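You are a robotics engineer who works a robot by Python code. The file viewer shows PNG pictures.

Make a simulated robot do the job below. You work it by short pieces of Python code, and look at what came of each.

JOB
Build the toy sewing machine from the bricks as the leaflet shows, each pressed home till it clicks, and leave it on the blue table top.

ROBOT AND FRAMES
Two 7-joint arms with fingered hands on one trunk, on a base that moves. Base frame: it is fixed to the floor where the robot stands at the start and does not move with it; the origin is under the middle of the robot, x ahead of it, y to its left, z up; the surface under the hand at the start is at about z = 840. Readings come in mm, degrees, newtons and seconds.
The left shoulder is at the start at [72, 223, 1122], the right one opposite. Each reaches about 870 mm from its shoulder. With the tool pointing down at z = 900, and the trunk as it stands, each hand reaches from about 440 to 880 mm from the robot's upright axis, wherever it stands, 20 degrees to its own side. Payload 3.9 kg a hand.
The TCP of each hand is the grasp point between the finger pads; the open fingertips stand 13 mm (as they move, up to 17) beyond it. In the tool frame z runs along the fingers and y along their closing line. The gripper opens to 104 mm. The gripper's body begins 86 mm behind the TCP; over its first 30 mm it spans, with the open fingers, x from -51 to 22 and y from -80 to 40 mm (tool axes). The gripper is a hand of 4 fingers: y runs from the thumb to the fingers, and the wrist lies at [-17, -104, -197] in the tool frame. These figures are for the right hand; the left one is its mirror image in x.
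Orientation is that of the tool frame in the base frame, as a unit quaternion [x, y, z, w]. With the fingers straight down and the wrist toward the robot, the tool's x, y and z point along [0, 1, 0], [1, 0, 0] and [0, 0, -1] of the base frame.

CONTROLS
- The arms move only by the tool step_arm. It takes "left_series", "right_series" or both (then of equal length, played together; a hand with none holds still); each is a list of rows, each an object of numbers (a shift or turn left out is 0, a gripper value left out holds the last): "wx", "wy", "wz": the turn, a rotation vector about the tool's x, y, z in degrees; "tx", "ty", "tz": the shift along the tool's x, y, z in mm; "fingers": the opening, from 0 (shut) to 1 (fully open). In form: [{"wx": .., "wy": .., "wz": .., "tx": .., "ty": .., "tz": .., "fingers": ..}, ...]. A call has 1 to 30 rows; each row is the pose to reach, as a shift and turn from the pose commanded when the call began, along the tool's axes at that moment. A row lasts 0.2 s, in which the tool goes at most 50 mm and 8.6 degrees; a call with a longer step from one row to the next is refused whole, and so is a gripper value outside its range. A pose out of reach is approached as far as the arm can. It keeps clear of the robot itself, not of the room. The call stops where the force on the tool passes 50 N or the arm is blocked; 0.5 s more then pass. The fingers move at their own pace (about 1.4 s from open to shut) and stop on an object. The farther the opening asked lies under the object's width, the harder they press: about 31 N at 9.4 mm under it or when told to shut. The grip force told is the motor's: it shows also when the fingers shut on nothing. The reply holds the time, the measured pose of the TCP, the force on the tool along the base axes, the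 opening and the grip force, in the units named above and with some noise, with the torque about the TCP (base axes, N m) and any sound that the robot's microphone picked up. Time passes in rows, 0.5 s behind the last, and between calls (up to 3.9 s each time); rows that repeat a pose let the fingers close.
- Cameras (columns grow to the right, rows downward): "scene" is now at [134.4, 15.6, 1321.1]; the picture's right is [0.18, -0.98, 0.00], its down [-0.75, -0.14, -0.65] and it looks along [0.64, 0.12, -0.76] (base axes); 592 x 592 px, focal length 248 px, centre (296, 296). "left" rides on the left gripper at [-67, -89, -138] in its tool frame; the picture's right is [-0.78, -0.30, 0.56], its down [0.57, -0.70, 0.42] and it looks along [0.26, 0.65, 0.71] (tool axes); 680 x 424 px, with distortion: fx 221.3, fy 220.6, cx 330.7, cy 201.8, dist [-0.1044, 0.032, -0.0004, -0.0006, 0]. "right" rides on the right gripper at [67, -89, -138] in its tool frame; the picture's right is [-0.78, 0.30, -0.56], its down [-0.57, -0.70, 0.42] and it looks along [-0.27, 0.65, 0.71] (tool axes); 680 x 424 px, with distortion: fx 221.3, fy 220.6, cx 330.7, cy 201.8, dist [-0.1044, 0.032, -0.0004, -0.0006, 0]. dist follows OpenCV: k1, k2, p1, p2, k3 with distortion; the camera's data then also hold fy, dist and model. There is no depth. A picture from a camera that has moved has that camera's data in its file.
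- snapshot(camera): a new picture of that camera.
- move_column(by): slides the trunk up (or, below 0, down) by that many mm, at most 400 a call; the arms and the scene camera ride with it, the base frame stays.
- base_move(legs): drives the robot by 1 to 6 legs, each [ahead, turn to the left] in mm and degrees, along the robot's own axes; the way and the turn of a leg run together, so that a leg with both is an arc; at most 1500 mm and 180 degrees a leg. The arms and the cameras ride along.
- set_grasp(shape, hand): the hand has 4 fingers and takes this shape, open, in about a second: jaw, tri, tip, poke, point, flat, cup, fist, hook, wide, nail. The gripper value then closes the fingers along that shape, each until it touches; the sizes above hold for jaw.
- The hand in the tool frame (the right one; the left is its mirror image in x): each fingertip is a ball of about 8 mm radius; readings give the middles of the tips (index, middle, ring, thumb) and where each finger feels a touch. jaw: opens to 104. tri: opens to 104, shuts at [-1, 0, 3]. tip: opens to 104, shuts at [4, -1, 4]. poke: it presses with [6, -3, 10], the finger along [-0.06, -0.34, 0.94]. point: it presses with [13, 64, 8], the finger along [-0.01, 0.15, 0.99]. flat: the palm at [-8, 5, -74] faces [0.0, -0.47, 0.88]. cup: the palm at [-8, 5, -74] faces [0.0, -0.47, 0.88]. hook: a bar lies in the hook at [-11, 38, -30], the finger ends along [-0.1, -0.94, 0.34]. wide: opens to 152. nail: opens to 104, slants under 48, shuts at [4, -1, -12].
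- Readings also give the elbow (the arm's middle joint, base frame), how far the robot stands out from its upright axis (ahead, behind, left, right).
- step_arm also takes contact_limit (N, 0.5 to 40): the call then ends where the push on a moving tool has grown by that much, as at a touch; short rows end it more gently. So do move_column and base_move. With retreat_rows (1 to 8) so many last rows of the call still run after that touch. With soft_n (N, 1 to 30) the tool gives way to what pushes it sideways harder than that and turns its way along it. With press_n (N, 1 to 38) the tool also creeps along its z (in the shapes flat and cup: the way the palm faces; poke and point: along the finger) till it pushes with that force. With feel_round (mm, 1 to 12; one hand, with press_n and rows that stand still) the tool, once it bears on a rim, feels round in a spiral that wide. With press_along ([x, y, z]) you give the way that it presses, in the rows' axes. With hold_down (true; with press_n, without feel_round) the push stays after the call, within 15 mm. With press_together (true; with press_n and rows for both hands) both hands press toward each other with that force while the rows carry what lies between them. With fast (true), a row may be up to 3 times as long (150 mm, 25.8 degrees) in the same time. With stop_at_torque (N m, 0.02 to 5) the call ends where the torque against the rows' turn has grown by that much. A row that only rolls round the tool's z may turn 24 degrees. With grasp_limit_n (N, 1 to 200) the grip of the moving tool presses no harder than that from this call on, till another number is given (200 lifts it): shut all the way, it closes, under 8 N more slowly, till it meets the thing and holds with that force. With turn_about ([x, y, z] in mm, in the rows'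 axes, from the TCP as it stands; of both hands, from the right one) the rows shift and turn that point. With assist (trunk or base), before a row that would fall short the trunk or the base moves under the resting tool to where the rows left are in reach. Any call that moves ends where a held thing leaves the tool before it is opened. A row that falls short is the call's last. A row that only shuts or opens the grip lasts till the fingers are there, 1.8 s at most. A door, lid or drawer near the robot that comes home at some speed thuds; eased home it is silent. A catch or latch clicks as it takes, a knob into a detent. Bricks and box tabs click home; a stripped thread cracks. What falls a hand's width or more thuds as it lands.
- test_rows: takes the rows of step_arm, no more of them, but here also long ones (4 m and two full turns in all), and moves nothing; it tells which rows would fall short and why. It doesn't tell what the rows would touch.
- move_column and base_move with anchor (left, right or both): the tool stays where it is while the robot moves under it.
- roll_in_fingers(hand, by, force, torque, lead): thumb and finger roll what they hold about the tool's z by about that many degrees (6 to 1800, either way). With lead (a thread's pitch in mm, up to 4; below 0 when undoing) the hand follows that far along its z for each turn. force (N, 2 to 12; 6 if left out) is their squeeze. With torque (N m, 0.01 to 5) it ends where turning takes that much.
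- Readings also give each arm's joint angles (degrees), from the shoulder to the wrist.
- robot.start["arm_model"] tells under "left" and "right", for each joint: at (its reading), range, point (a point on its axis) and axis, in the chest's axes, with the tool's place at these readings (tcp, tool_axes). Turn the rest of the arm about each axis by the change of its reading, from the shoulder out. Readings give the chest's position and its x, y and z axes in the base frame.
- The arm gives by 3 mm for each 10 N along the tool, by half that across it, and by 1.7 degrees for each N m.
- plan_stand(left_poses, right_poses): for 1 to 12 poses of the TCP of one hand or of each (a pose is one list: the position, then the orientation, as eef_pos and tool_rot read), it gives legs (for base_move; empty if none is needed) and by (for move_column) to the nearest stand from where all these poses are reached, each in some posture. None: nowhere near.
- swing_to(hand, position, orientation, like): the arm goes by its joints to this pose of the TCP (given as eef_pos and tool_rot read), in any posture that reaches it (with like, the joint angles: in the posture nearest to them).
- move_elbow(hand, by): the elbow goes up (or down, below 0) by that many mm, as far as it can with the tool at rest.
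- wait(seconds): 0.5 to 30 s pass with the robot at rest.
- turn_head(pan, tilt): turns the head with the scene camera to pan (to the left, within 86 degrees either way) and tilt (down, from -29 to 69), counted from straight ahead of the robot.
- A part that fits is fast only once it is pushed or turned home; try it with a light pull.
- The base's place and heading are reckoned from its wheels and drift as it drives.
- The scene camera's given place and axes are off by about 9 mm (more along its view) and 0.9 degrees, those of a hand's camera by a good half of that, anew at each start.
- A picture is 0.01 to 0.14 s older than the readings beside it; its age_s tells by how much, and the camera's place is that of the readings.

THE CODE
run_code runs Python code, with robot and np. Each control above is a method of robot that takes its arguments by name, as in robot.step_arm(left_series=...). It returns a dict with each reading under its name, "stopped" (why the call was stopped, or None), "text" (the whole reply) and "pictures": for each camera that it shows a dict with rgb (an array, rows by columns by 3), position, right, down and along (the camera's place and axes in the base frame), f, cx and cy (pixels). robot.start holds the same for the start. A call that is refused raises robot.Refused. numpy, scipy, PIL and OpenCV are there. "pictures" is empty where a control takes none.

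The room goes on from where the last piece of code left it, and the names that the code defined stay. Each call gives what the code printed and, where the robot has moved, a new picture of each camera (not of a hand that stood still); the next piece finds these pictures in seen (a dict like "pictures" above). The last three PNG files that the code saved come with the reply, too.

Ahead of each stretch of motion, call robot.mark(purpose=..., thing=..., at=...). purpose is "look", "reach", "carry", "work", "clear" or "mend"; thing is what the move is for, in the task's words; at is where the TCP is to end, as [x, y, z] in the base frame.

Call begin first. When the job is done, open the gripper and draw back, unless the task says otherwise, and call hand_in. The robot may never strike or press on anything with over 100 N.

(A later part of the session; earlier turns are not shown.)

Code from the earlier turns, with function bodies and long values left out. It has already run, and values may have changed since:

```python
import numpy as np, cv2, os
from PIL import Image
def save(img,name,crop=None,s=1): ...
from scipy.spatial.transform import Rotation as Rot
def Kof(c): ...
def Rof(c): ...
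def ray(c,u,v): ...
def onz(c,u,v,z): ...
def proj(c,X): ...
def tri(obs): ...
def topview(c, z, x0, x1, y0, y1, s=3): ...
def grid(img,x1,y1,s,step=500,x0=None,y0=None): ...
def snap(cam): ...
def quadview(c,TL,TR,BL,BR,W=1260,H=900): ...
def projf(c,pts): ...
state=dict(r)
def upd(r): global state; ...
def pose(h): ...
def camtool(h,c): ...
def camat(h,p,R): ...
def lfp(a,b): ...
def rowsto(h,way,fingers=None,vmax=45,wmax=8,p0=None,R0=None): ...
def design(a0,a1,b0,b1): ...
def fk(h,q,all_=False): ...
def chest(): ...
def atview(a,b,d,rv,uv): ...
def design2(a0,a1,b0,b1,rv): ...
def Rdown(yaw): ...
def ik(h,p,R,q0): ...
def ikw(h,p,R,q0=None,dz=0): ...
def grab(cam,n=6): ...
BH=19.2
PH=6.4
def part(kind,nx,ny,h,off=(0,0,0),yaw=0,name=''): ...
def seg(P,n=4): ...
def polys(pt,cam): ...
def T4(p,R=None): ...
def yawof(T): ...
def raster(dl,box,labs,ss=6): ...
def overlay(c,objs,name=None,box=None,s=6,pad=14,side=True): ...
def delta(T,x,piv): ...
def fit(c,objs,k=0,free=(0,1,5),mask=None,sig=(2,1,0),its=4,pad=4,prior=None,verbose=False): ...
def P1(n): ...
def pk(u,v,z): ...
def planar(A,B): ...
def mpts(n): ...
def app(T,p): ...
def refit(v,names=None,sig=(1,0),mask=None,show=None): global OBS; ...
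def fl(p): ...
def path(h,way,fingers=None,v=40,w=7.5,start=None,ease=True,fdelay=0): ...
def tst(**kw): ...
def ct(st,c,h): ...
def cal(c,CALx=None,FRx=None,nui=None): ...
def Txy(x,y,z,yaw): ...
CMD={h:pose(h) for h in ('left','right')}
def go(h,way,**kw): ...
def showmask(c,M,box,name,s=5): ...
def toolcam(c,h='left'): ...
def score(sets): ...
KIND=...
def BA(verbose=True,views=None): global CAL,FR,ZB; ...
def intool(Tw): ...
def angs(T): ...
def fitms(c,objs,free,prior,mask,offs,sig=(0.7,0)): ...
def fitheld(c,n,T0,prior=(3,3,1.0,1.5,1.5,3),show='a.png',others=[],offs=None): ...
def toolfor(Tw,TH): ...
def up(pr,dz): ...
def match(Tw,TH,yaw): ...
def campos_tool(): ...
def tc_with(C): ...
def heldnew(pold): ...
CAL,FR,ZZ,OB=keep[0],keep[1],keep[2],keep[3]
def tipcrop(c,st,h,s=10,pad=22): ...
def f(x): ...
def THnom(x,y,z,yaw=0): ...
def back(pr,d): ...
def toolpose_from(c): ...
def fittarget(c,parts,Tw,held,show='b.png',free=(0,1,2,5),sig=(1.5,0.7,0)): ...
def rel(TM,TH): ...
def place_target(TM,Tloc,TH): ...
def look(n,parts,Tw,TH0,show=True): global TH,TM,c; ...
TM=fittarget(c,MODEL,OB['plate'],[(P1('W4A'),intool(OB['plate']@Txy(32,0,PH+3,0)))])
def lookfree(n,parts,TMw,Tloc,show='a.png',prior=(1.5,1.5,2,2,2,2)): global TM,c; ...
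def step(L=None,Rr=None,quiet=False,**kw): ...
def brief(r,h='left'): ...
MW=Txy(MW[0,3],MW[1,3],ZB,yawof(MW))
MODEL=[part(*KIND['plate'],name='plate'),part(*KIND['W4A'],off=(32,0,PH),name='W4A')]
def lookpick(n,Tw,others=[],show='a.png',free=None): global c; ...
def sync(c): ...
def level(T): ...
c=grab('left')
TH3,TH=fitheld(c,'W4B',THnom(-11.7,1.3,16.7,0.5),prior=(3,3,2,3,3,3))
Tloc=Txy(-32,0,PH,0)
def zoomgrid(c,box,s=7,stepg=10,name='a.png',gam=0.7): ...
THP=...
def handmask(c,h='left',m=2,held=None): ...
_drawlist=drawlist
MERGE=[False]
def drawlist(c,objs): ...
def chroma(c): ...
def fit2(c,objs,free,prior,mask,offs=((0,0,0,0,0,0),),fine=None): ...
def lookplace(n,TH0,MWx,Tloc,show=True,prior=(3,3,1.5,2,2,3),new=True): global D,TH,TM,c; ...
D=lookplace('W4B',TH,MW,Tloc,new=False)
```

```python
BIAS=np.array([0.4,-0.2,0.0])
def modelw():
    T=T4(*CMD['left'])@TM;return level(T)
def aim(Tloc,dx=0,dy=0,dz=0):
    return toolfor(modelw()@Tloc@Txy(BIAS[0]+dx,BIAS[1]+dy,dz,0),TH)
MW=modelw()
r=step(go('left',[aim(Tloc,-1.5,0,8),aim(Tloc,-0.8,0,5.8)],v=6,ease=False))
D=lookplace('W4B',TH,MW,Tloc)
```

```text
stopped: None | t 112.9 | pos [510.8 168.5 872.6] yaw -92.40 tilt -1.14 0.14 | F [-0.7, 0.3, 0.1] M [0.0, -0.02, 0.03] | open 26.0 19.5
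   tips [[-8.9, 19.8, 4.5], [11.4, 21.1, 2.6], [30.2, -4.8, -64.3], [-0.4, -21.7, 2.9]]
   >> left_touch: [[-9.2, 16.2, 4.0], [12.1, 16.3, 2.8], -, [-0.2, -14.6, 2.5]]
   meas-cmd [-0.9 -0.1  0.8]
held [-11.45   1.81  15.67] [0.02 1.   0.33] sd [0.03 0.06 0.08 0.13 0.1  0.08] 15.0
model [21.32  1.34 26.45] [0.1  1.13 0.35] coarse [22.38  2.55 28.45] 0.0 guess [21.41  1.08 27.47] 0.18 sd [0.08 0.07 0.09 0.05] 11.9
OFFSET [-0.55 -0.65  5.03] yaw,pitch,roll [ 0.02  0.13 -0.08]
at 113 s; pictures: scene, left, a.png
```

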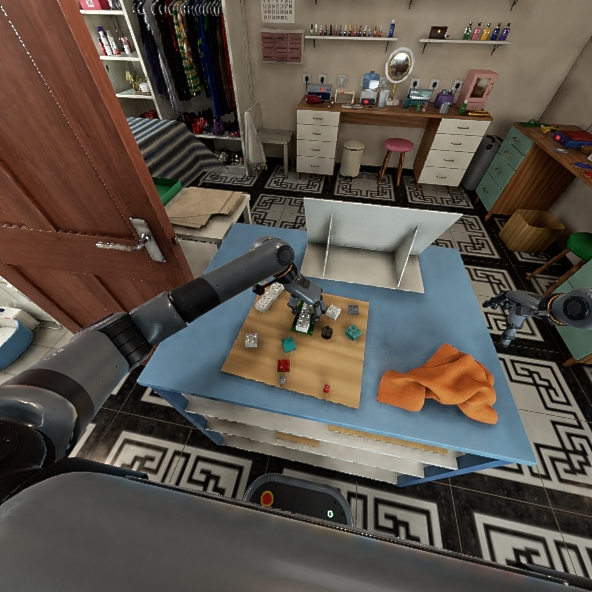

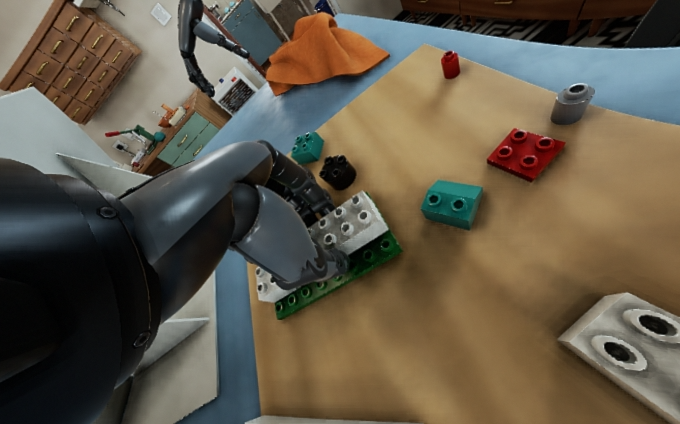

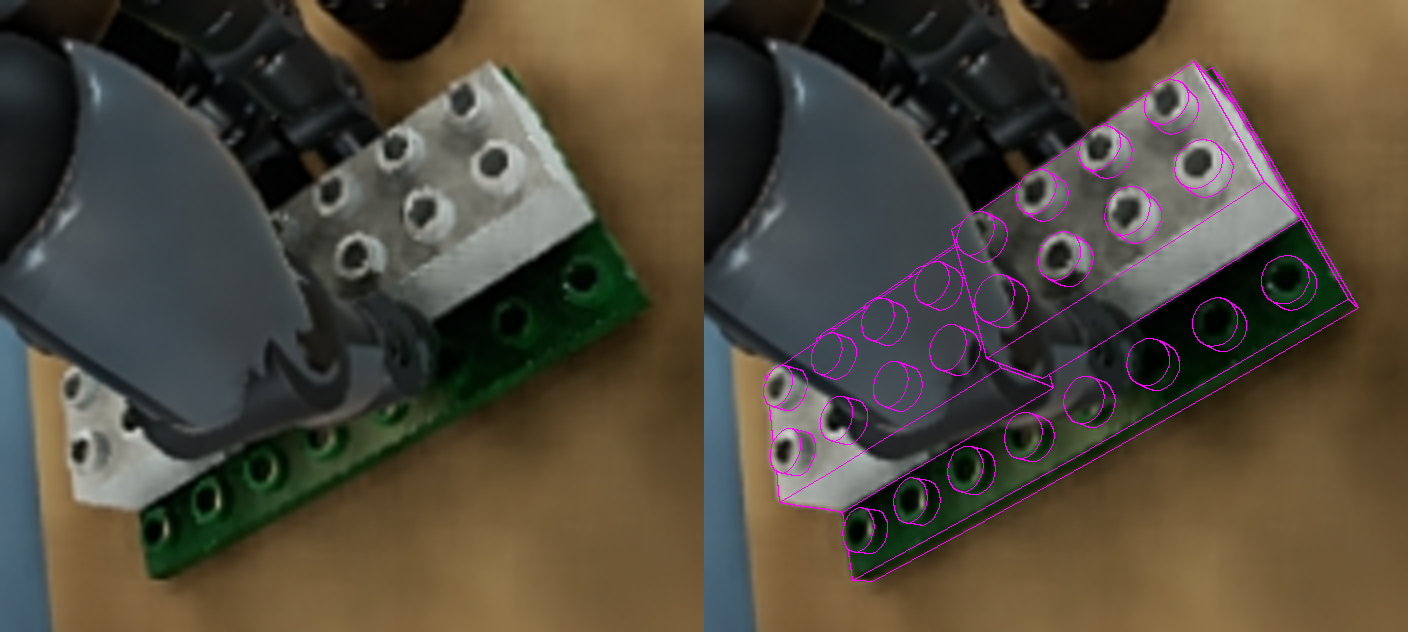

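```python
def press(F,n=5,**kw):
    v=CMD['left'][1].inv().apply([0,0,-1.]);return step([dict(tz=0.0)]*n,press_n=F,press_along=[float(x) for x in v],**kw)
MW=modelw();tg=aim(Tloc)
robot.mark(purpose="work",thing="press the second white 2x4 onto the green plate",at=fl(tg[0]))
r=step(go('left',[aim(Tloc,-0.1,0.1,5.0)],v=6,ease=False))
r=press(12)
D=lookplace('W4B',TH,MW,Tloc)
```

```text
stopped: None | t 113.2 | pos [510.7 168.4 872.8] yaw -92.18 tilt -0.91 0.25 | F [0.2, 0.7, -0.7] M [-0.03, 0.01, -0.04] | open 26.0 20.1
   tips [[-8.9, 19.8, 4.5], [11.4, 21.1, 2.6], [30.2, -4.8, -64.3], [-0.4, -21.7, 2.9]]
   >> left_touch: [[-8.9, 17.0, 4.5], [11.6, 16.8, 2.7], -, [0.7, -14.8, 2.7]]
   meas-cmd [-1.5 -0.2  0.4]
stopped: None | t 114.4 | pos [511.4 169.7 870.4] yaw -92.29 tilt -0.80 -0.10 | F [-0.7, 1.3, 10.9] M [0.21, 0.04, 0.02] | open 26.1 20.1
   tips [[-8.9, 19.8, 4.5], [11.4, 21.1, 2.6], [30.2, -4.8, -64.3], [-0.4, -20.8, 2.0]]
   >> left_mean force: [-1.16, 1.1, 10.26]
   >> left_touch: [[-8.0, 16.5, 5.1], [11.2, 15.8, 3.2], -, [-1.2, -18.3, 5.8]]
   meas-cmd [-0.8  1.1  5.9]
held [-11.68   1.72  15.52] [-0.09  0.26  0.49] sd [0.04 0.08 0.11 0.15 0.11 0.1 ] 17.1
model [20.93  1.62 25.24] [-0.17  0.81  0.62] coarse [21.26  2.56 26.26] 0.36 guess [20.47  2.83 24.85] 0.39 sd [0.07 0.06 0.08 0.05] 12.9
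OFFSET [-0.46 -0.48  3.78] yaw,pitch,roll [0.12 0.55 0.08]
at 114 s; pictures: scene, a.png
```

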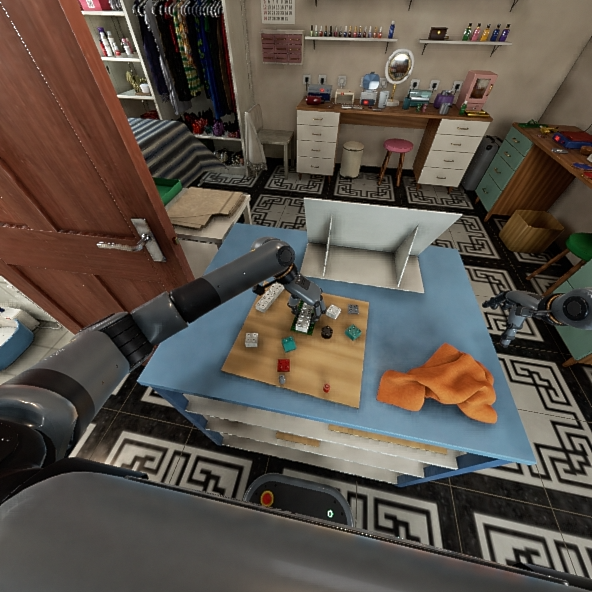

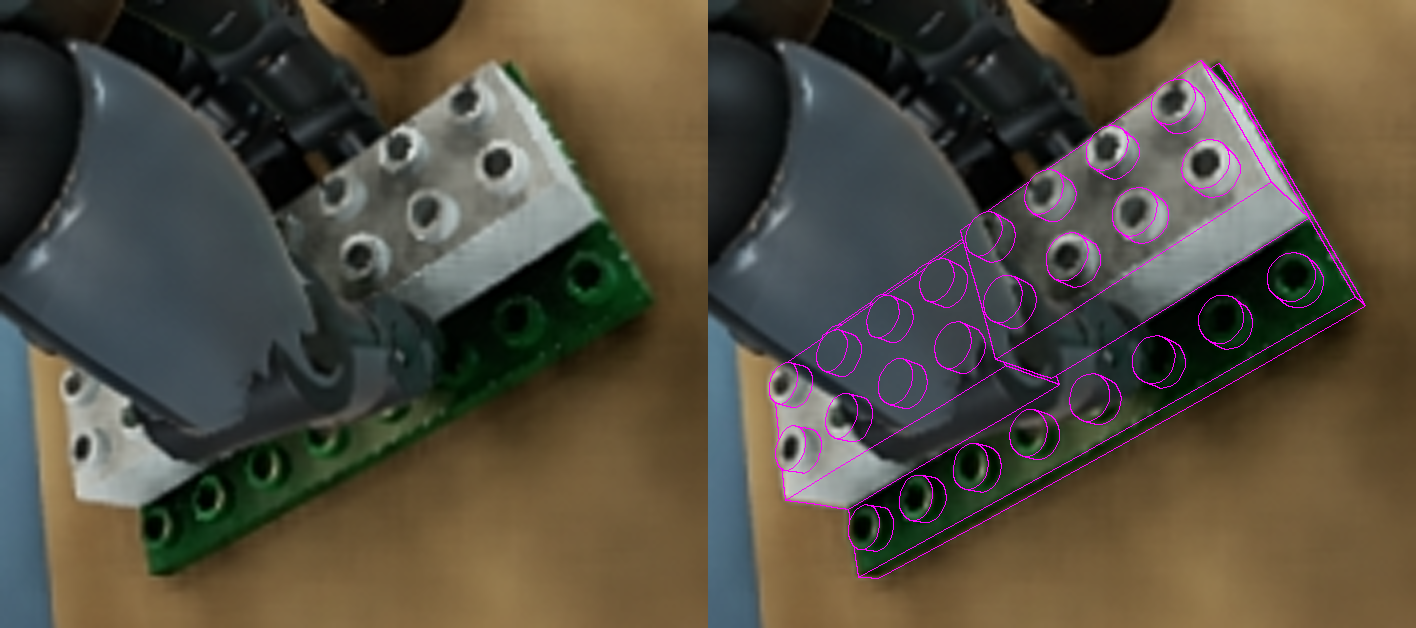

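```python
MW=level(T4(*pose('left'))@TM)
robot.mark(purpose="work",thing="press the second white 2x4 home from the top",at=[499,176,889])
rows=[dict(tz=-5.0),dict(tz=-5.5,fingers=40/104),dict(tz=-7.0,fingers=40/104),dict(tz=-22.0,fingers=40/104),dict(tz=-35.0,fingers=40/104),
      dict(tz=-35.0,tx=-6.0,ty=-4.0,fingers=0.02),dict(tz=-34.0,tx=-12.0,ty=-7.5,fingers=0.02),dict(tz=-33.0,tx=-12.0,ty=-7.5,fingers=0.02),dict(tz=-33.0,tx=-12.0,ty=-7.5,fingers=0.02)]
r=step(rows)
def lookfree(n,MWx,Tloc,show='a.png',prior=(1.5,1.5,2,3,3,2),new=True):
    global c,TM,D,TB
    if new:c=grab('left')
    c['mask']=handmask(c);tc=toolcam(c)
    if abs(state['left_wrist_force'][2])<2: sync(c)
    TM0=np.linalg.inv(T4(0.5*(pose('left')[0]+toolpose_from(c)[0]),Rot.concatenate([pose('left')[1],toolpose_from(c)[1]]).mean()))@MWx
    both=MODEL+[part(*KIND[n],off=Tloc[:3,3],yaw=yawof(Tloc))]
    TM,i2=fit2(tc,[(both,TM0)],(0,1,2,5),(5,5,1.5,.5,.5,1.5),c['mask'])
    rnd=n in('gr','rr');fr=(0,1,2) if rnd else range(6)
    TB,info=fitms(tc,[(P1(n),TM@Tloc),(MODEL,TM)],fr,prior,c['mask'],[(0,0,0,0,0,0),(0,0,-1.5,0,0,0),(0,0,1.5,0,0,0)])
    TM,i2=fit(tc,[(MODEL,TM),(P1(n),TB)],free=(0,1,2,5),mask=c['mask'],sig=(0,),prior=(5,5,1.5,.5,.5,1.5),its=6)
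    with np.printoptions(precision=2):
        print('brick',TB[:3,3],round(info['rms'],1),'model',TM[:3,3],angs(TM),'guess',TM0[:3,3],round(i2['rms'],1))
        D=np.linalg.inv(TM)@TB;print('IN MODEL',D[:3,3],'yaw,pitch,roll',Rot.from_matrix(D[:3,:3]).as_euler('ZYX',degrees=True))
    if show:overlay(tc,[(MODEL,TM),(P1(n),TB)],show,s=7)
    return D
D=lookfree('W4B',MW,Txy(-32,0,PH+3.5,0))
```

```text
stopped: None | t 117.5 | pos [501.  177.8 898.2] yaw -92.29 tilt -1.03 0.02 | F [0.1, -1.0, 0.1] M [0.02, 0.03, 0.02] | open 14.9 0.0
   tips [[-8.1, 11.7, 4.2], [11.0, 12.6, 3.8], [29.6, -6.9, -54.1], [-0.6, -19.0, 2.5]]
   meas-cmd [-0.1  1.2  0.5]
brick [ 0.48  9.82 42.25] 15.1 model [33.25 10.16 52.36] [0.05 1.01 0.48] guess [31.88  9.23 52.89] 12.7
IN MODEL [-32.59   0.08  10.68] yaw,pitch,roll [0.16 0.28 0.05]
at 118 s; pictures: scene, left, a.png
```

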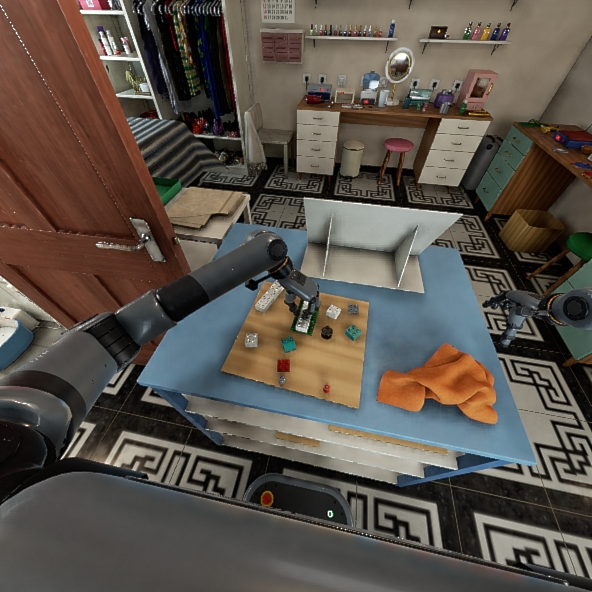

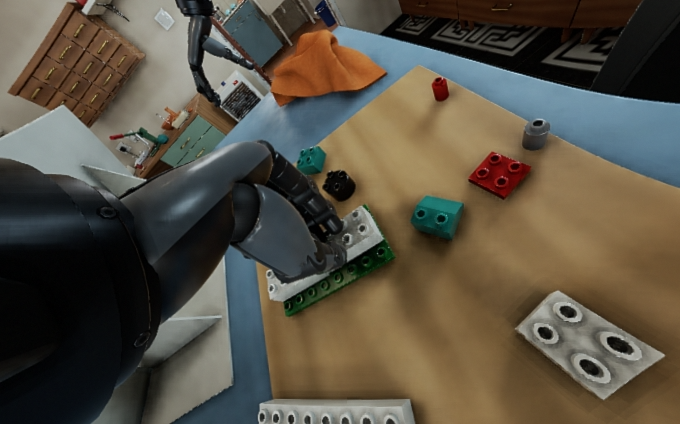

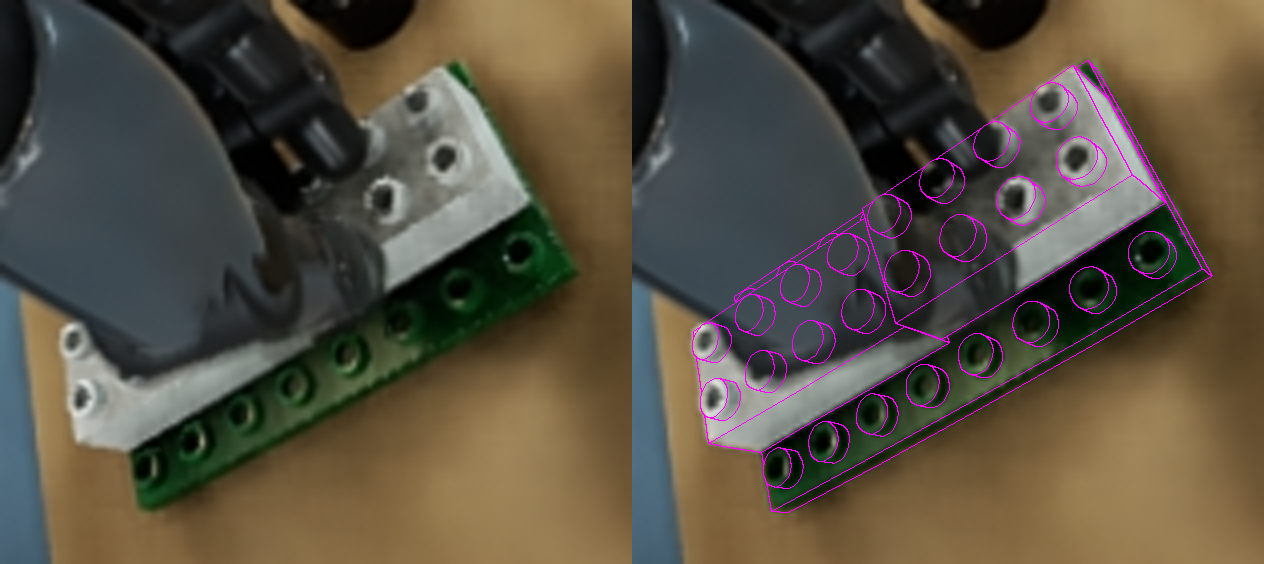

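```python
MW=modelw()
r=step([dict(tz=4.0,ty=0.8)])
r=press(34,8)
D=lookfree('W4B',MW,Txy(-32,0,PH+1.0,0))
```

```text
stopped: None | t 118.5 | pos [500.6 176.9 894.3] yaw -92.41 tilt -1.15 0.02 | F [-0.5, -0.7, -0.8] M [0.01, 0.0, 0.02] | open 3.2 0.1
   tips [[-7.7, 5.8, 2.7], [11.3, 5.5, 3.4], [29.6, -6.8, -56.3], [-1.0, -7.6, 1.8]]
   meas-cmd [-0.6 -0.1 -0. ]
stopped: None | t 120.6 | pos [499.9 175.6 884.7] yaw -92.29 tilt 0.02 1.03 | F [-1.7, 1.8, 30.4] M [-0.25, -0.04, -0.03] | open 4.9 9.9
   tips [[-7.4, 2.3, 1.8], [10.6, 5.9, 0.1], [30.2, -7.0, -60.8], [0.0, -10.4, 2.2]]
   >> left_mean force: [-1.12, 0.82, 22.2]
   >> left_touch: [[-9.1, 2.7, 6.8], [7.1, 4.5, 6.4], -, [2.7, -8.1, 8.1]]
   >> heard: click
   meas-cmd [-1.3 -1.4 16.4]
brick [-0.84  6.02 33.27] 13.5 model [30.83  5.32 38.45] [ 0.94 -0.01  0.67] guess [32.72  6.49 39.11] 12.2
IN MODEL [-31.66  -0.98   5.19] yaw,pitch,roll [ 0.38 -0.44  0.65]
at 121 s; pictures: scene, right, left, a.png
```

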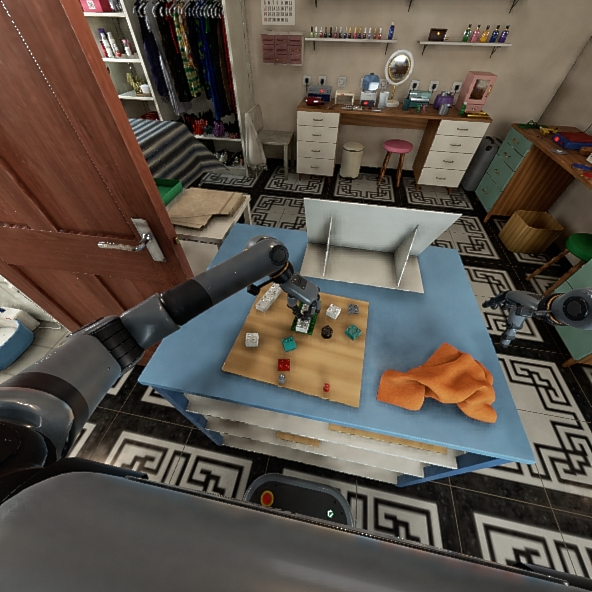

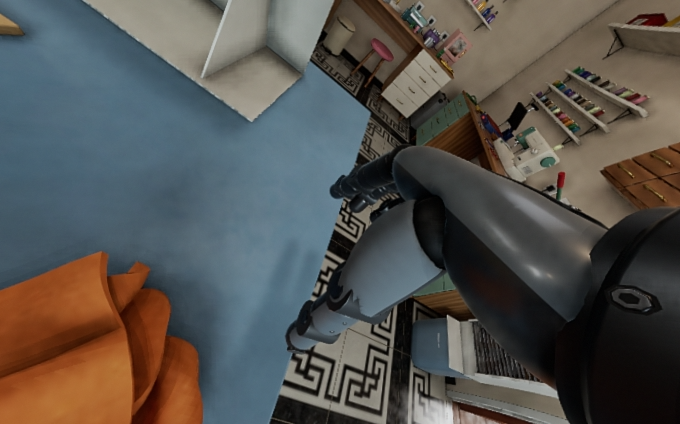

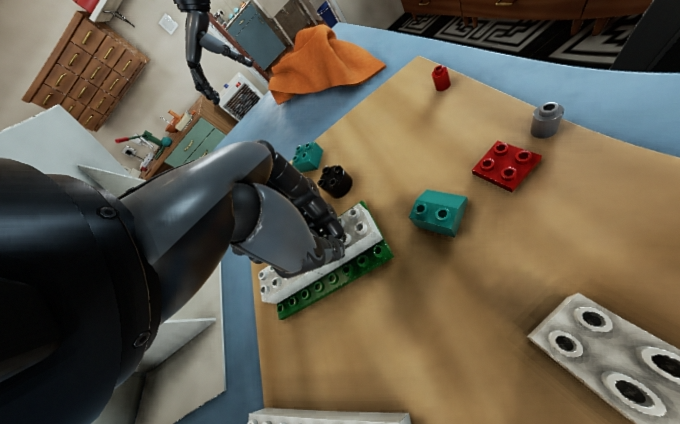

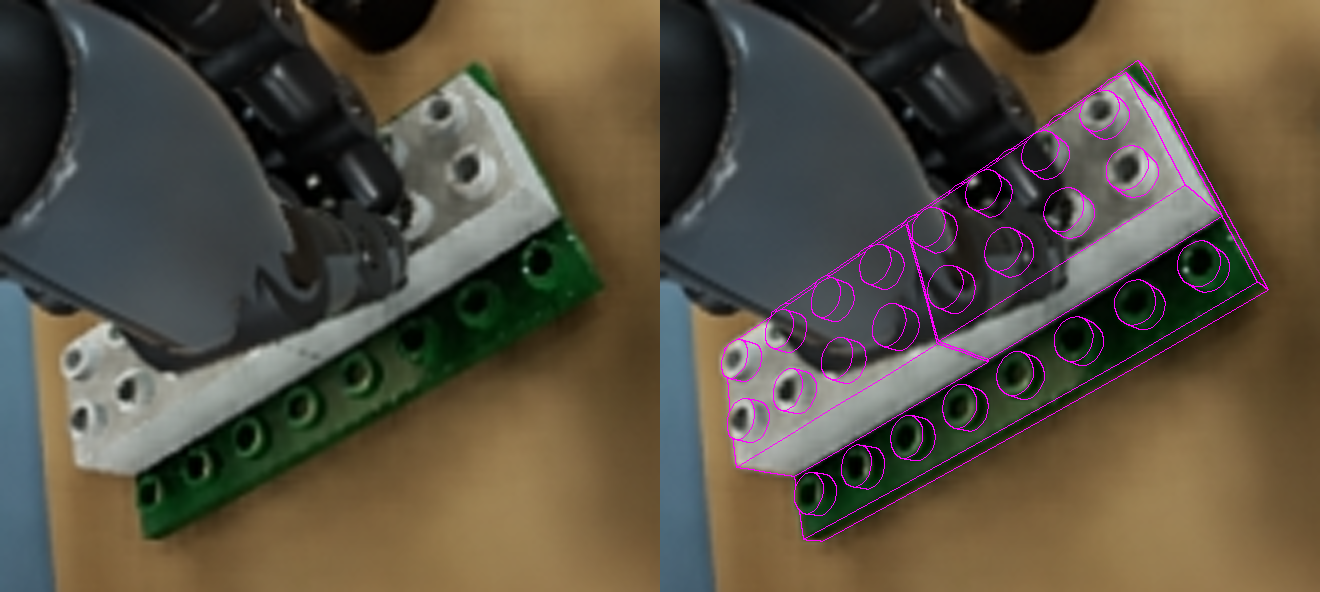

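```python
MODEL.append(part(*KIND['W4B'],off=(-32,0,PH),name='W4B'))
MW=level(T4(pose('left')[0],pose('left')[1])@TM);print(MW[:3,3],yawof(MW))
for (sx,sy,psi) in [(540,-90,-45),(530,-85,-60),(520,-85,-45),(520,-80,-70)]:
    Ms=Txy(sx,sy,840,psi+90);out=[]
    for loc in [(48,0,38),(-48,0,42),(48,0,140),(-48,0,140),(0,0,88)]:
        p=app(Ms,loc)[0];q,e,m=ikw('left',p,Rdown(psi),q0=np.array([60,10,-80,60,60,-40,30.]));out.append((round(e,1),round(m),round(q[3])))
    print(sx,sy,psi,out,app(Ms,[[64,32,0],[-64,32,0],[-64,-32,0],[64,-32,0]])[:,:2].ravel())
Ms=Txy(530,-88,840,40)
pts=app(Ms,[[64,32,0],[-64,32,0],[-64,-32,0],[64,-32,0],[64,0,115],[-64,0,115]])
pr,Rr_=CMD['right']
for d,rv in [((0,0,0),(0,0,0)),((-50,0,45),(0,0,0)),((-70,0,45),(0,0,0)),((-60,20,30),(12,0,0)),((-40,20,20),(15,-8,0)),((-60,10,0),(20,-10,0))]:
    R=Rot.from_rotvec(np.radians(rv))*Rr_;p=pr+d;cc=camat('right',p,R)
    print(d,rv,np.round(projf(cc,pts)).ravel(),tst(right_series=go('right',[(p,R)]))[:70])
```

```text
[530.5 168.4 846.4] -2.964395274243791
540 -90 -45 [(np.float64(0.0), 35, 67), (np.float64(0.0), 30, 73), (np.float64(0.0), 40, 78), (np.float64(0.0), 34, 83), (np.float64(0.0), 35, 77)] [ 562.6  -22.1  472.1 -112.6  517.4 -157.9  607.9  -67.4]
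530 -85 -60 [(np.float64(0.0), 33, 63), (np.float64(0.0), 34, 79), (np.float64(0.0), 40, 74), (np.float64(0.0), 39, 88), (np.float64(0.0), 38, 78)] [ 569.4  -25.3  458.6  -89.3  490.6 -144.7  601.4  -80.7]
520 -85 -45 [(np.float64(0.0), 38, 74), (np.float64(0.0), 32, 79), (np.float64(0.0), 43, 85), (np.float64(0.0), 36, 88), (np.float64(0.0), 37, 83)] [ 542.6  -17.1  452.1 -107.6  497.4 -152.9  587.9  -62.4]
520 -80 -70 [(np.float64(0.0), 32, 59), (np.float64(0.0), 37, 82), (np.float64(0.0), 39, 71), (np.float64(0.0), 41, 91), (np.float64(0.0), 38, 78)] [ 569.2  -28.   448.9  -71.8  470.8 -132.   591.1  -88.2]
(0, 0, 0) (0, 0, 0) [ -116.    46.  -326.   249.    63.   225.    84.    97.  -634.  -535. -2792.  -413.] every row is in reach
(-50, 0, 45) (0, 0, 0) [ 54.  94.  27. 204. 131. 203. 137. 110.  48. -26.  18. 114.] every row is in reach
(-70, 0, 45) (0, 0, 0) [ 76.  88.  58. 189. 147. 190. 150. 103.  84. -20.  66. 102.] every row is in reach
(-60, 20, 30) (12, 0, 0) [120. 144. 108. 234. 178. 225. 177. 145. 120.  57. 100. 156.] right hand would fall short: row 2, 3 (row 2: joint 7 at its end (1 is
(-40, 20, 20) (15, -8, 0) [ 96. 169.  69. 266. 158. 253. 160. 169.  99.  75.  58. 168.] right hand would fall short: row 2, 3 (row 2: joint 7 at its end (1 is
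(-60, 10, 0) (20, -10, 0) [111. 166.  87. 248. 167. 236. 169. 164. 113.  73.  76. 139.] right hand would fall short: row 2, 3, 4 (row 2: joint 7 at its end (1
at 121 s; pictures: scene
```

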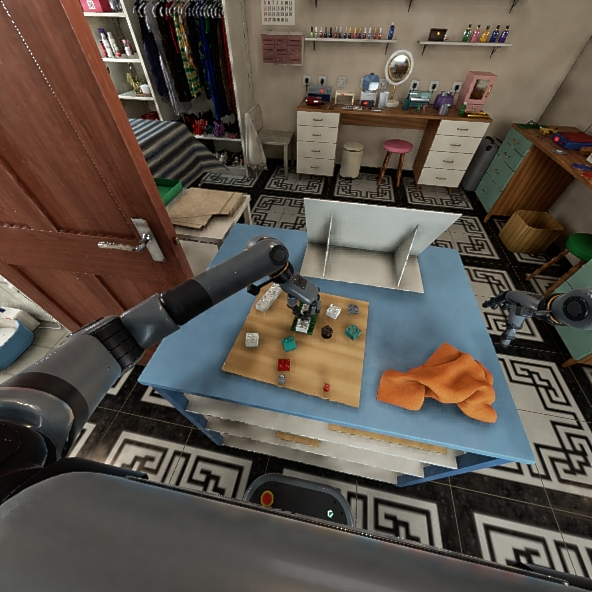

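```python
TH0=THnom(0.8,1.2,15.0,0.3)
Tg=match(OB['W2b'],TH0,-111);g=toolfor(Tg,TH0);print(g[0])
robot.mark(purpose="reach",thing="first white 2x2 brick",at=fl(g[0]))
p0_,R0_=CMD['left']
r=step(go('left',[(p0_+[0,0,36],R0_),up(g,46),up(g,29)],fingers=46/104,fdelay=3,v=22))
def lookpick(n,Tw,others=[],show='a.png',free=None,new=True):
    global c
    if new:c=grab('left')
    c['mask']=handmask(c);tc=toolcam(c)
    if abs(state['left_wrist_force'][2])<2: sync(c)
    T0=np.linalg.inv(T4(*CMD['left']))@Tw
    rnd=n in('gr','rr')
    L=[(P1(n),T0)]+[(P1(o),T0@np.linalg.inv(Tw)@OB[o]) for o in others]
    T,info=fitms(tc,L,free or ((0,1,2) if rnd else (0,1,2,5)),(5,5,0.8,1,1,3),c['mask'],[(a,b,0,0,0,0) for a in(-3,0,3) for b in(-3,0,3)],sig=(1,0))
    with np.printoptions(precision=2):print('pick',n,T[:3,3],angs(T),'vs',T0[:3,3],angs(T0),'sd',info['sd'],round(info['rms'],1))
    overlay(tc,[(P1(n),T)],show,s=7,pad=22);return T
T=lookpick('W2b',Tg)
```

```text
[559.2  90.5 860.4]
stopped: None | t 122.9 | pos [558.1  90.6 888. ] yaw -110.73 tilt -0.07 0.25 | F [-0.6, 0.5, 0.8] M [0.0, 0.0, 0.0] | open 45.3 0.0
   tips [[-11.0, 31.0, 3.4], [10.6, 31.5, 4.7], [29.6, -6.6, -53.6], [-0.2, -32.6, 2.6]]
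   meas-cmd [-1.1  0.1 -1.4]
pick W2b [-2.27  1.   41.46] [0.21 0.09 0.64] vs [ 0.52  0.47 42.61] [0.21 0.09 0.44] sd [0.06 0.11 0.16 0.13] 15.2
at 123 s; pictures: scene, right, left, a.png
```

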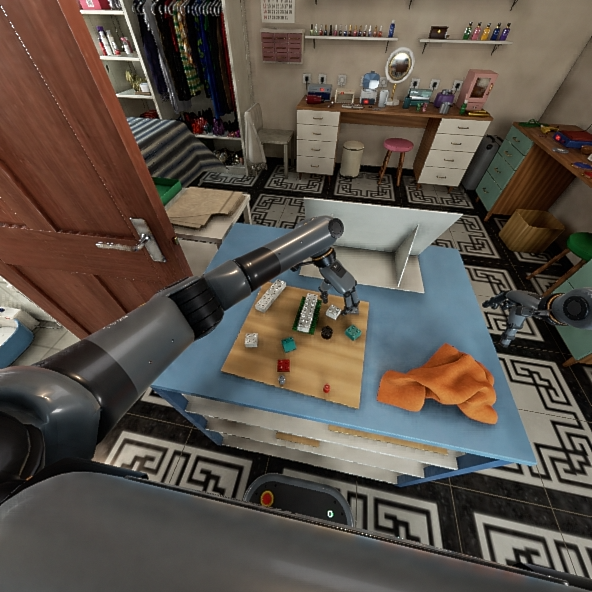

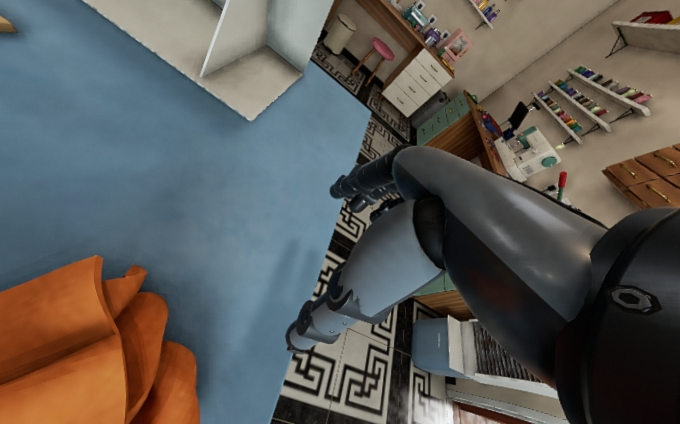

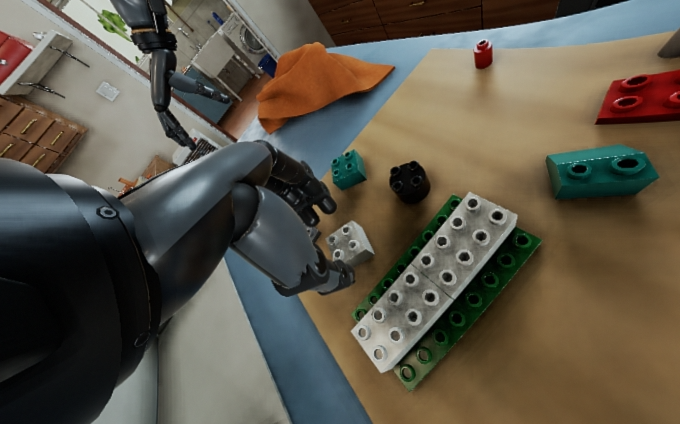

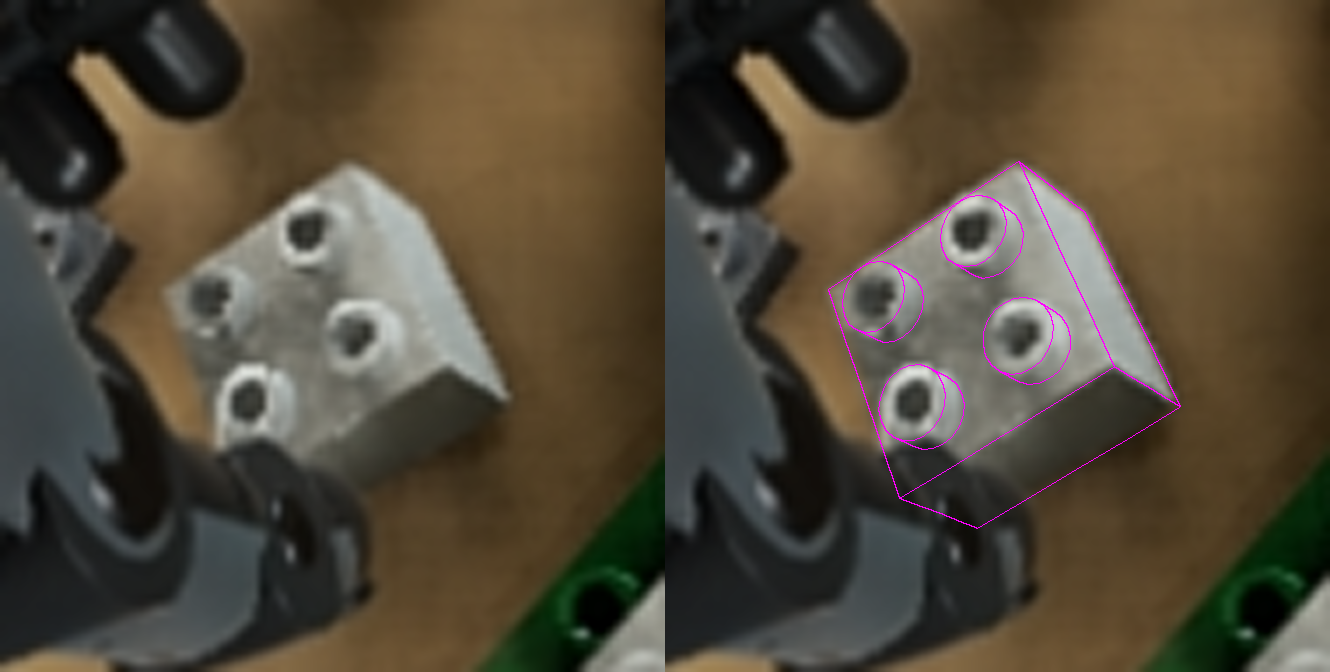

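```python
def fitmodel(c,MWx,extra=[],show=None,free=(0,1,2,5)):
    tc=toolcam(c);TM0=np.linalg.inv(T4(*CMD['left']))@MWx
    T_,i2=fit2(tc,[(MODEL,TM0)]+extra,free,(6,6,2,1,1,2),c['mask'],fine=range(6))
    Tw=T4(*CMD['left'])@T_;print('model world',Tw[:3,3],Rot.from_matrix(Tw[:3,:3]).as_euler('ZYX',degrees=True),round(i2['rms'],1))
    if show:overlay(tc,[(MODEL,T_)]+extra,show,s=7)
    return level(Tw)
MW=fitmodel(c,MW,show='b.png')
def pickup(n,T,TH0,opening=None,F=20,v=9,prior=(3,3,1.0,2,2,3)):
    global c,TH,TH3
    Tw=level(T4(*CMD['left'])@T);g=toolfor(Tw,TH0)
    rows=go('left',[up(g,max(1,min(14,CMD['left'][0][2]-g[0][2]-6))),g],v=v,fingers=opening)
    rows+=[dict(rows[-1]),dict(rows[-1],fingers=0.0)]
    r=step(rows,grasp_limit_n=F)
    c=grab('left');c['mask']=handmask(c,held=(P1(n),TH0))
    TH3,TH=fitheld(c,n,TH0,prior=prior)
    return r
r=pickup('W2b',T,THnom(0.8,1.4,15.4,0.3))
```

```text
model world [534.3 163.8 846.9] [-1.7  0.1 -0.1] 16.0
stopped: None | t 125.3 | pos [556.8  91.2 861.2] yaw -111.09 tilt 0.34 -0.06 | F [0.2, 0.2, 0.4] M [0.0, -0.02, 0.01] | open 28.3 20.1
   tips [[-9.0, 22.1, 3.6], [11.6, 22.1, 4.2], [30.0, -6.9, -56.3], [1.2, -21.2, 2.7]]
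   >> left_mean force: [-0.01, 0.02, 0.11]
   >> left_touch: [[-8.3, 17.0, 4.0], [11.0, 15.3, 4.4], -, [0.2, -15.4, 2.4]]
   meas-cmd [ 0.3 -0.  -0.7]
held3 W2b [ 1.28  2.71 15.4 ] [ 0.    0.   -0.59] 17.0
held6 W2b [ 1.46  2.53 15.79] [ 1.15  0.26 -0.8 ] sd [0.08 0.15 0.18 0.34 0.19 0.16] 16.5
at 125 s; pictures: scene, left, b.png, a.png
```

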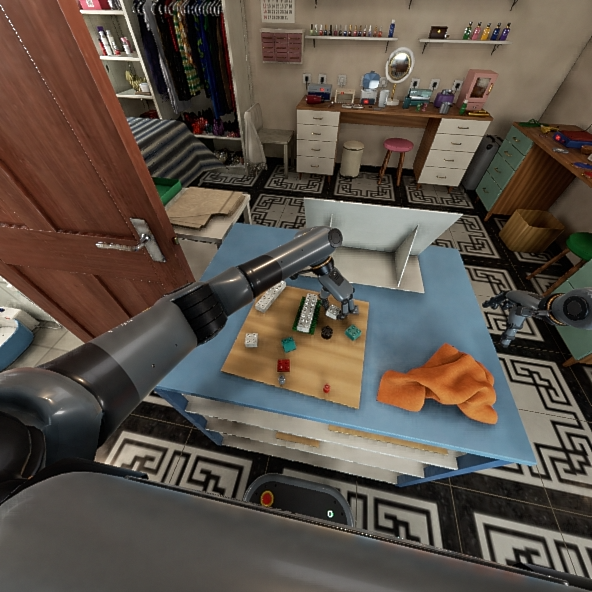

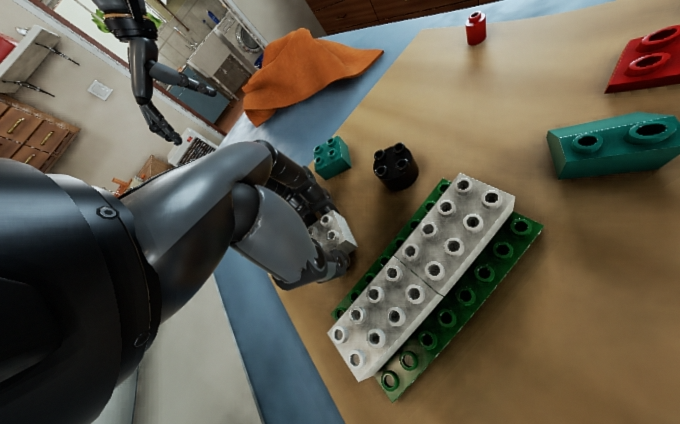

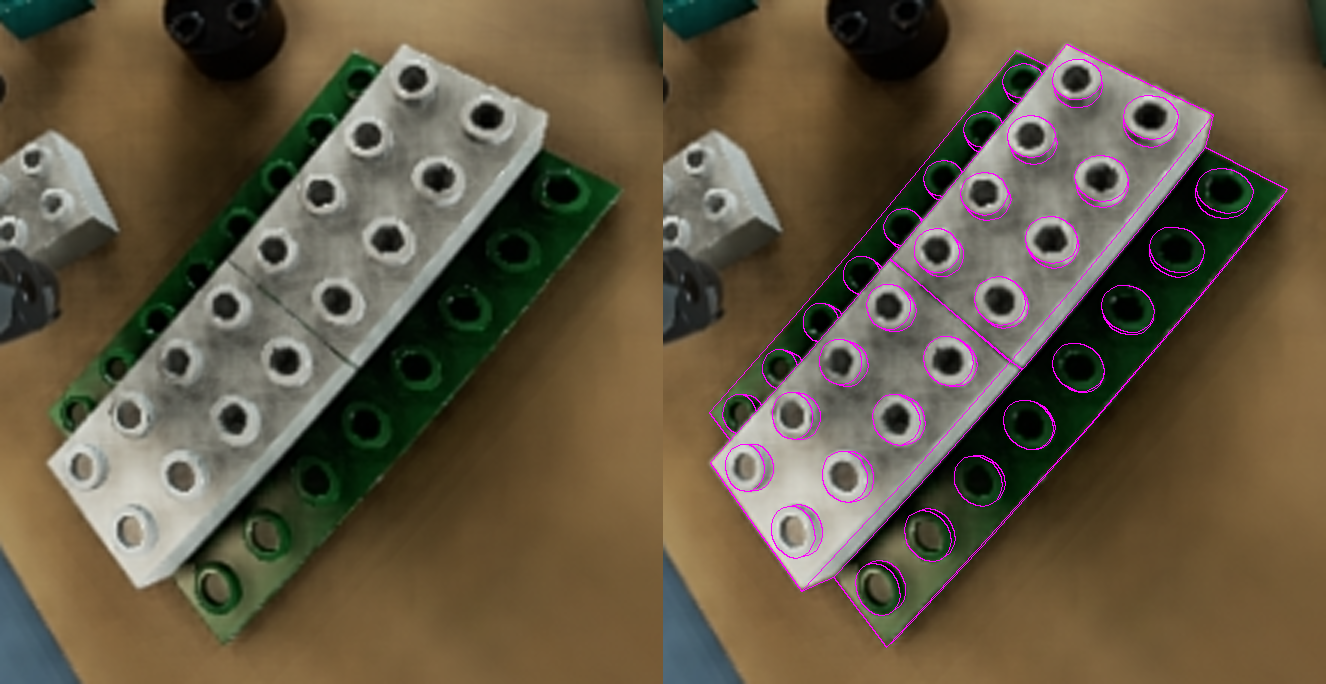

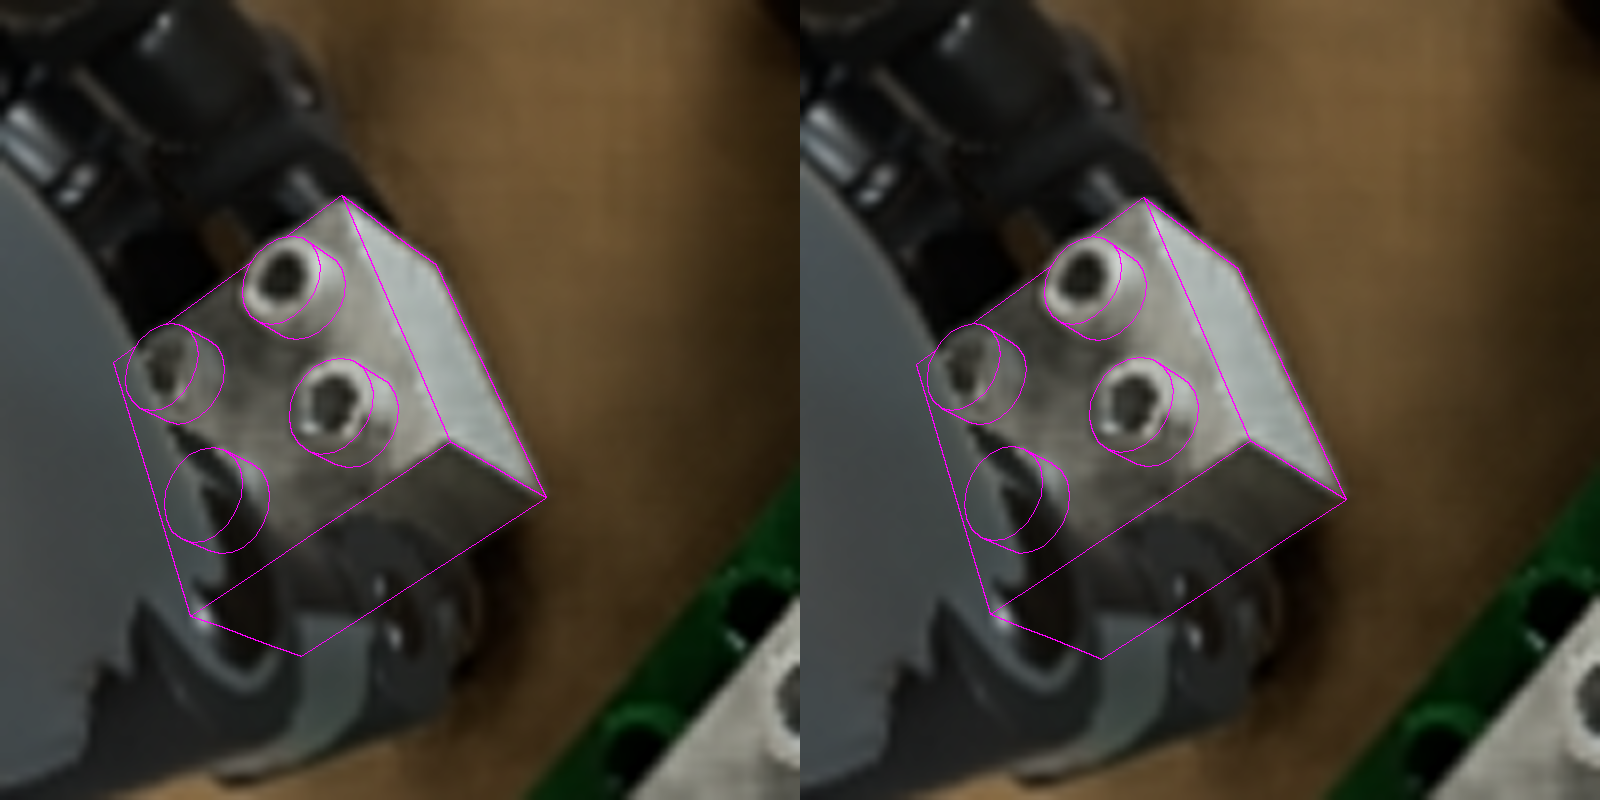

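```python
BIAS=np.array([0.1,-0.25,0]);Z1=PH+BH
def snapyaw(TH,MWx,Tloc,yaw):
    """turn the held square brick's frame by quarter turns so that Tloc is reached with the hand near yaw"""
    best=None
    for a in (0,90,180,270):
        T=TH@Txy(0,0,0,a);pr=toolfor(MWx@Tloc,T);y=pr[1].apply([0,1,0]);d=abs((np.degrees(np.arctan2(y[1],y[0]))-yaw+180)%360-180)
        if best is None or d<best[0]:best=(d,T)
    return best[1]
Tloc=Txy(-48,0,Z1,0);TH=snapyaw(TH,MW,Tloc,-92);tg=toolfor(MW@Tloc,TH)
robot.mark(purpose="carry",thing="first white 2x2 brick to the pillar",at=fl(tg[0]))
p0_,R0_=CMD['left']
r=step(go('left',[(p0_+[0,0,30],R0_),(p0_+[-12,12,46],R0_),up(tg,20),up(tg,9)],v=22))
D=lookplace('W2b',TH,MW,Tloc,prior=(3,3,0.6,1.5,1.5,3))
```

```text
stopped: None | t 127.4 | pos [484.3 169.8 895.1] yaw -92.52 tilt 0.14 1.26 | F [-0.4, 0.6, -0.2] M [-0.03, -0.01, -0.01] | open 26.7 19.8
   tips [[-9.0, 22.1, 3.6], [11.1, 21.2, 2.9], [30.0, -3.8, -64.7], [1.2, -21.2, 2.7]]
   >> left_touch: [[-8.6, 15.5, 4.2], [10.9, 15.8, 2.5], -, [0.9, -15.6, 2.3]]
   meas-cmd [-0.7  1.6 -2.2]
held [ 1.9   3.17 16.48] [ 0.06  0.19 -0.89] sd [0.09 0.19 0.22 0.44 0.29 0.27] 15.8
model [51.11  2.38 49.86] [ 1.23 -0.14 -1.02] coarse [51.59  2.75 51.23] -0.85 guess [49.47  2.33 48.91] -0.88 sd [0.04 0.04 0.07 0.03] 12.3
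OFFSET [-1.29  0.8   7.66] yaw,pitch,roll [-0.12 -0.32 -1.18]
at 127 s; pictures: scene, left, a.png
```

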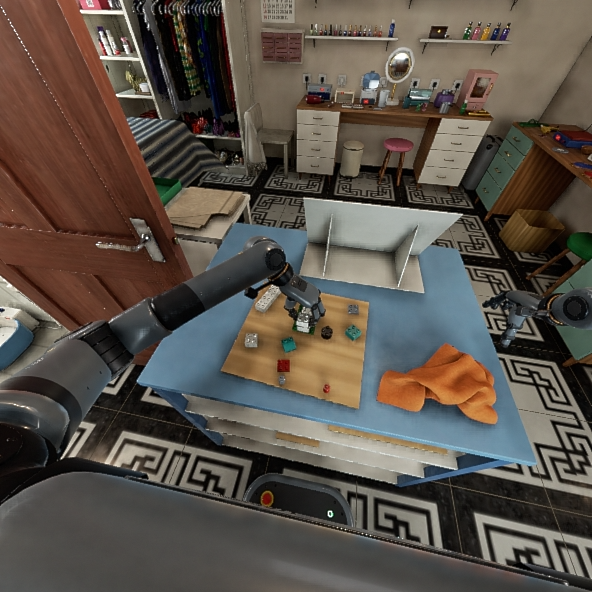

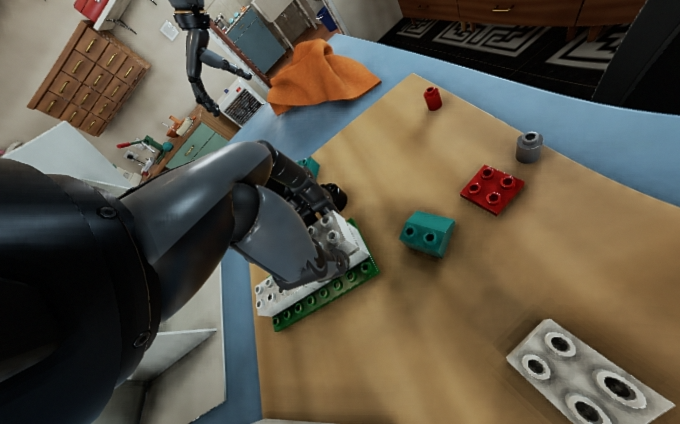

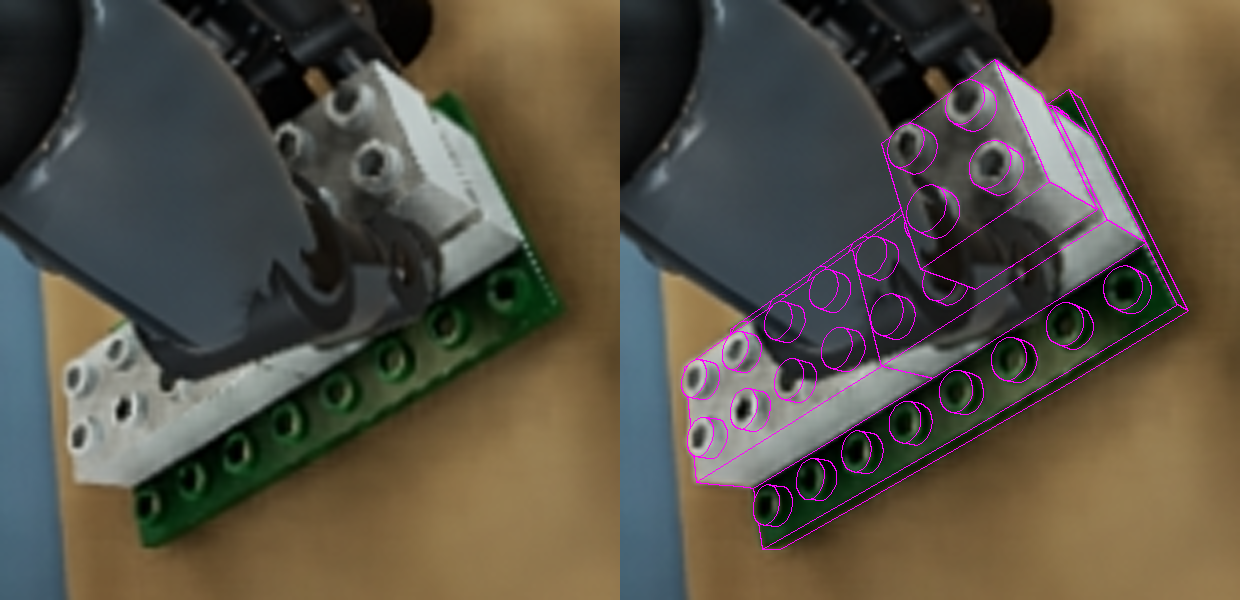

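```python
def setz(T,z):
    """slide a pose in the tool frame along the camera's ray to height z"""
    o=campos_tool();T=T.copy();T[:3,3]=o+(T[:3,3]-o)*(z-o[2])/(T[2,3]-o[2]);return T
TH=setz(TH,15.6);MW=modelw()
r=step(go('left',[aim(Tloc,0,0,5.6)],v=6,ease=False))
D=lookplace('W2b',TH,MW,Tloc,prior=(3,3,0.05,1,1,3))
```

```text
stopped: None | t 127.9 | pos [486.8 166.7 892.3] yaw -92.52 tilt -0.35 -0.22 | F [0.6, 0.0, 0.1] M [-0.03, 0.0, -0.01] | open 26.7 19.7
   tips [[-9.0, 22.1, 3.6], [11.1, 21.2, 2.9], [30.0, -3.8, -64.7], [1.2, -21.2, 2.7]]
   >> left_touch: [[-9.0, 16.1, 4.0], [10.6, 15.8, 3.4], -, [-0.1, -14.6, 3.9]]
   meas-cmd [ 0.1 -0.8 -0.5]
held [ 1.57  2.73 15.62] [-0.34  0.44 -0.9 ] sd [0.05 0.1  0.05 0.38 0.2  0.19] 16.7
model [49.17  1.7  46.31] [-0.26  0.31 -1.03] coarse [49.69  2.15 47.73] -0.82 guess [49.22  1.   45.91] -1.02 sd [0.04 0.04 0.06 0.03] 12.8
OFFSET [ 0.57 -0.31  5.34] yaw,pitch,roll [-0.14 -0.13 -0.08]
at 128 s; pictures: scene, left, a.png
```

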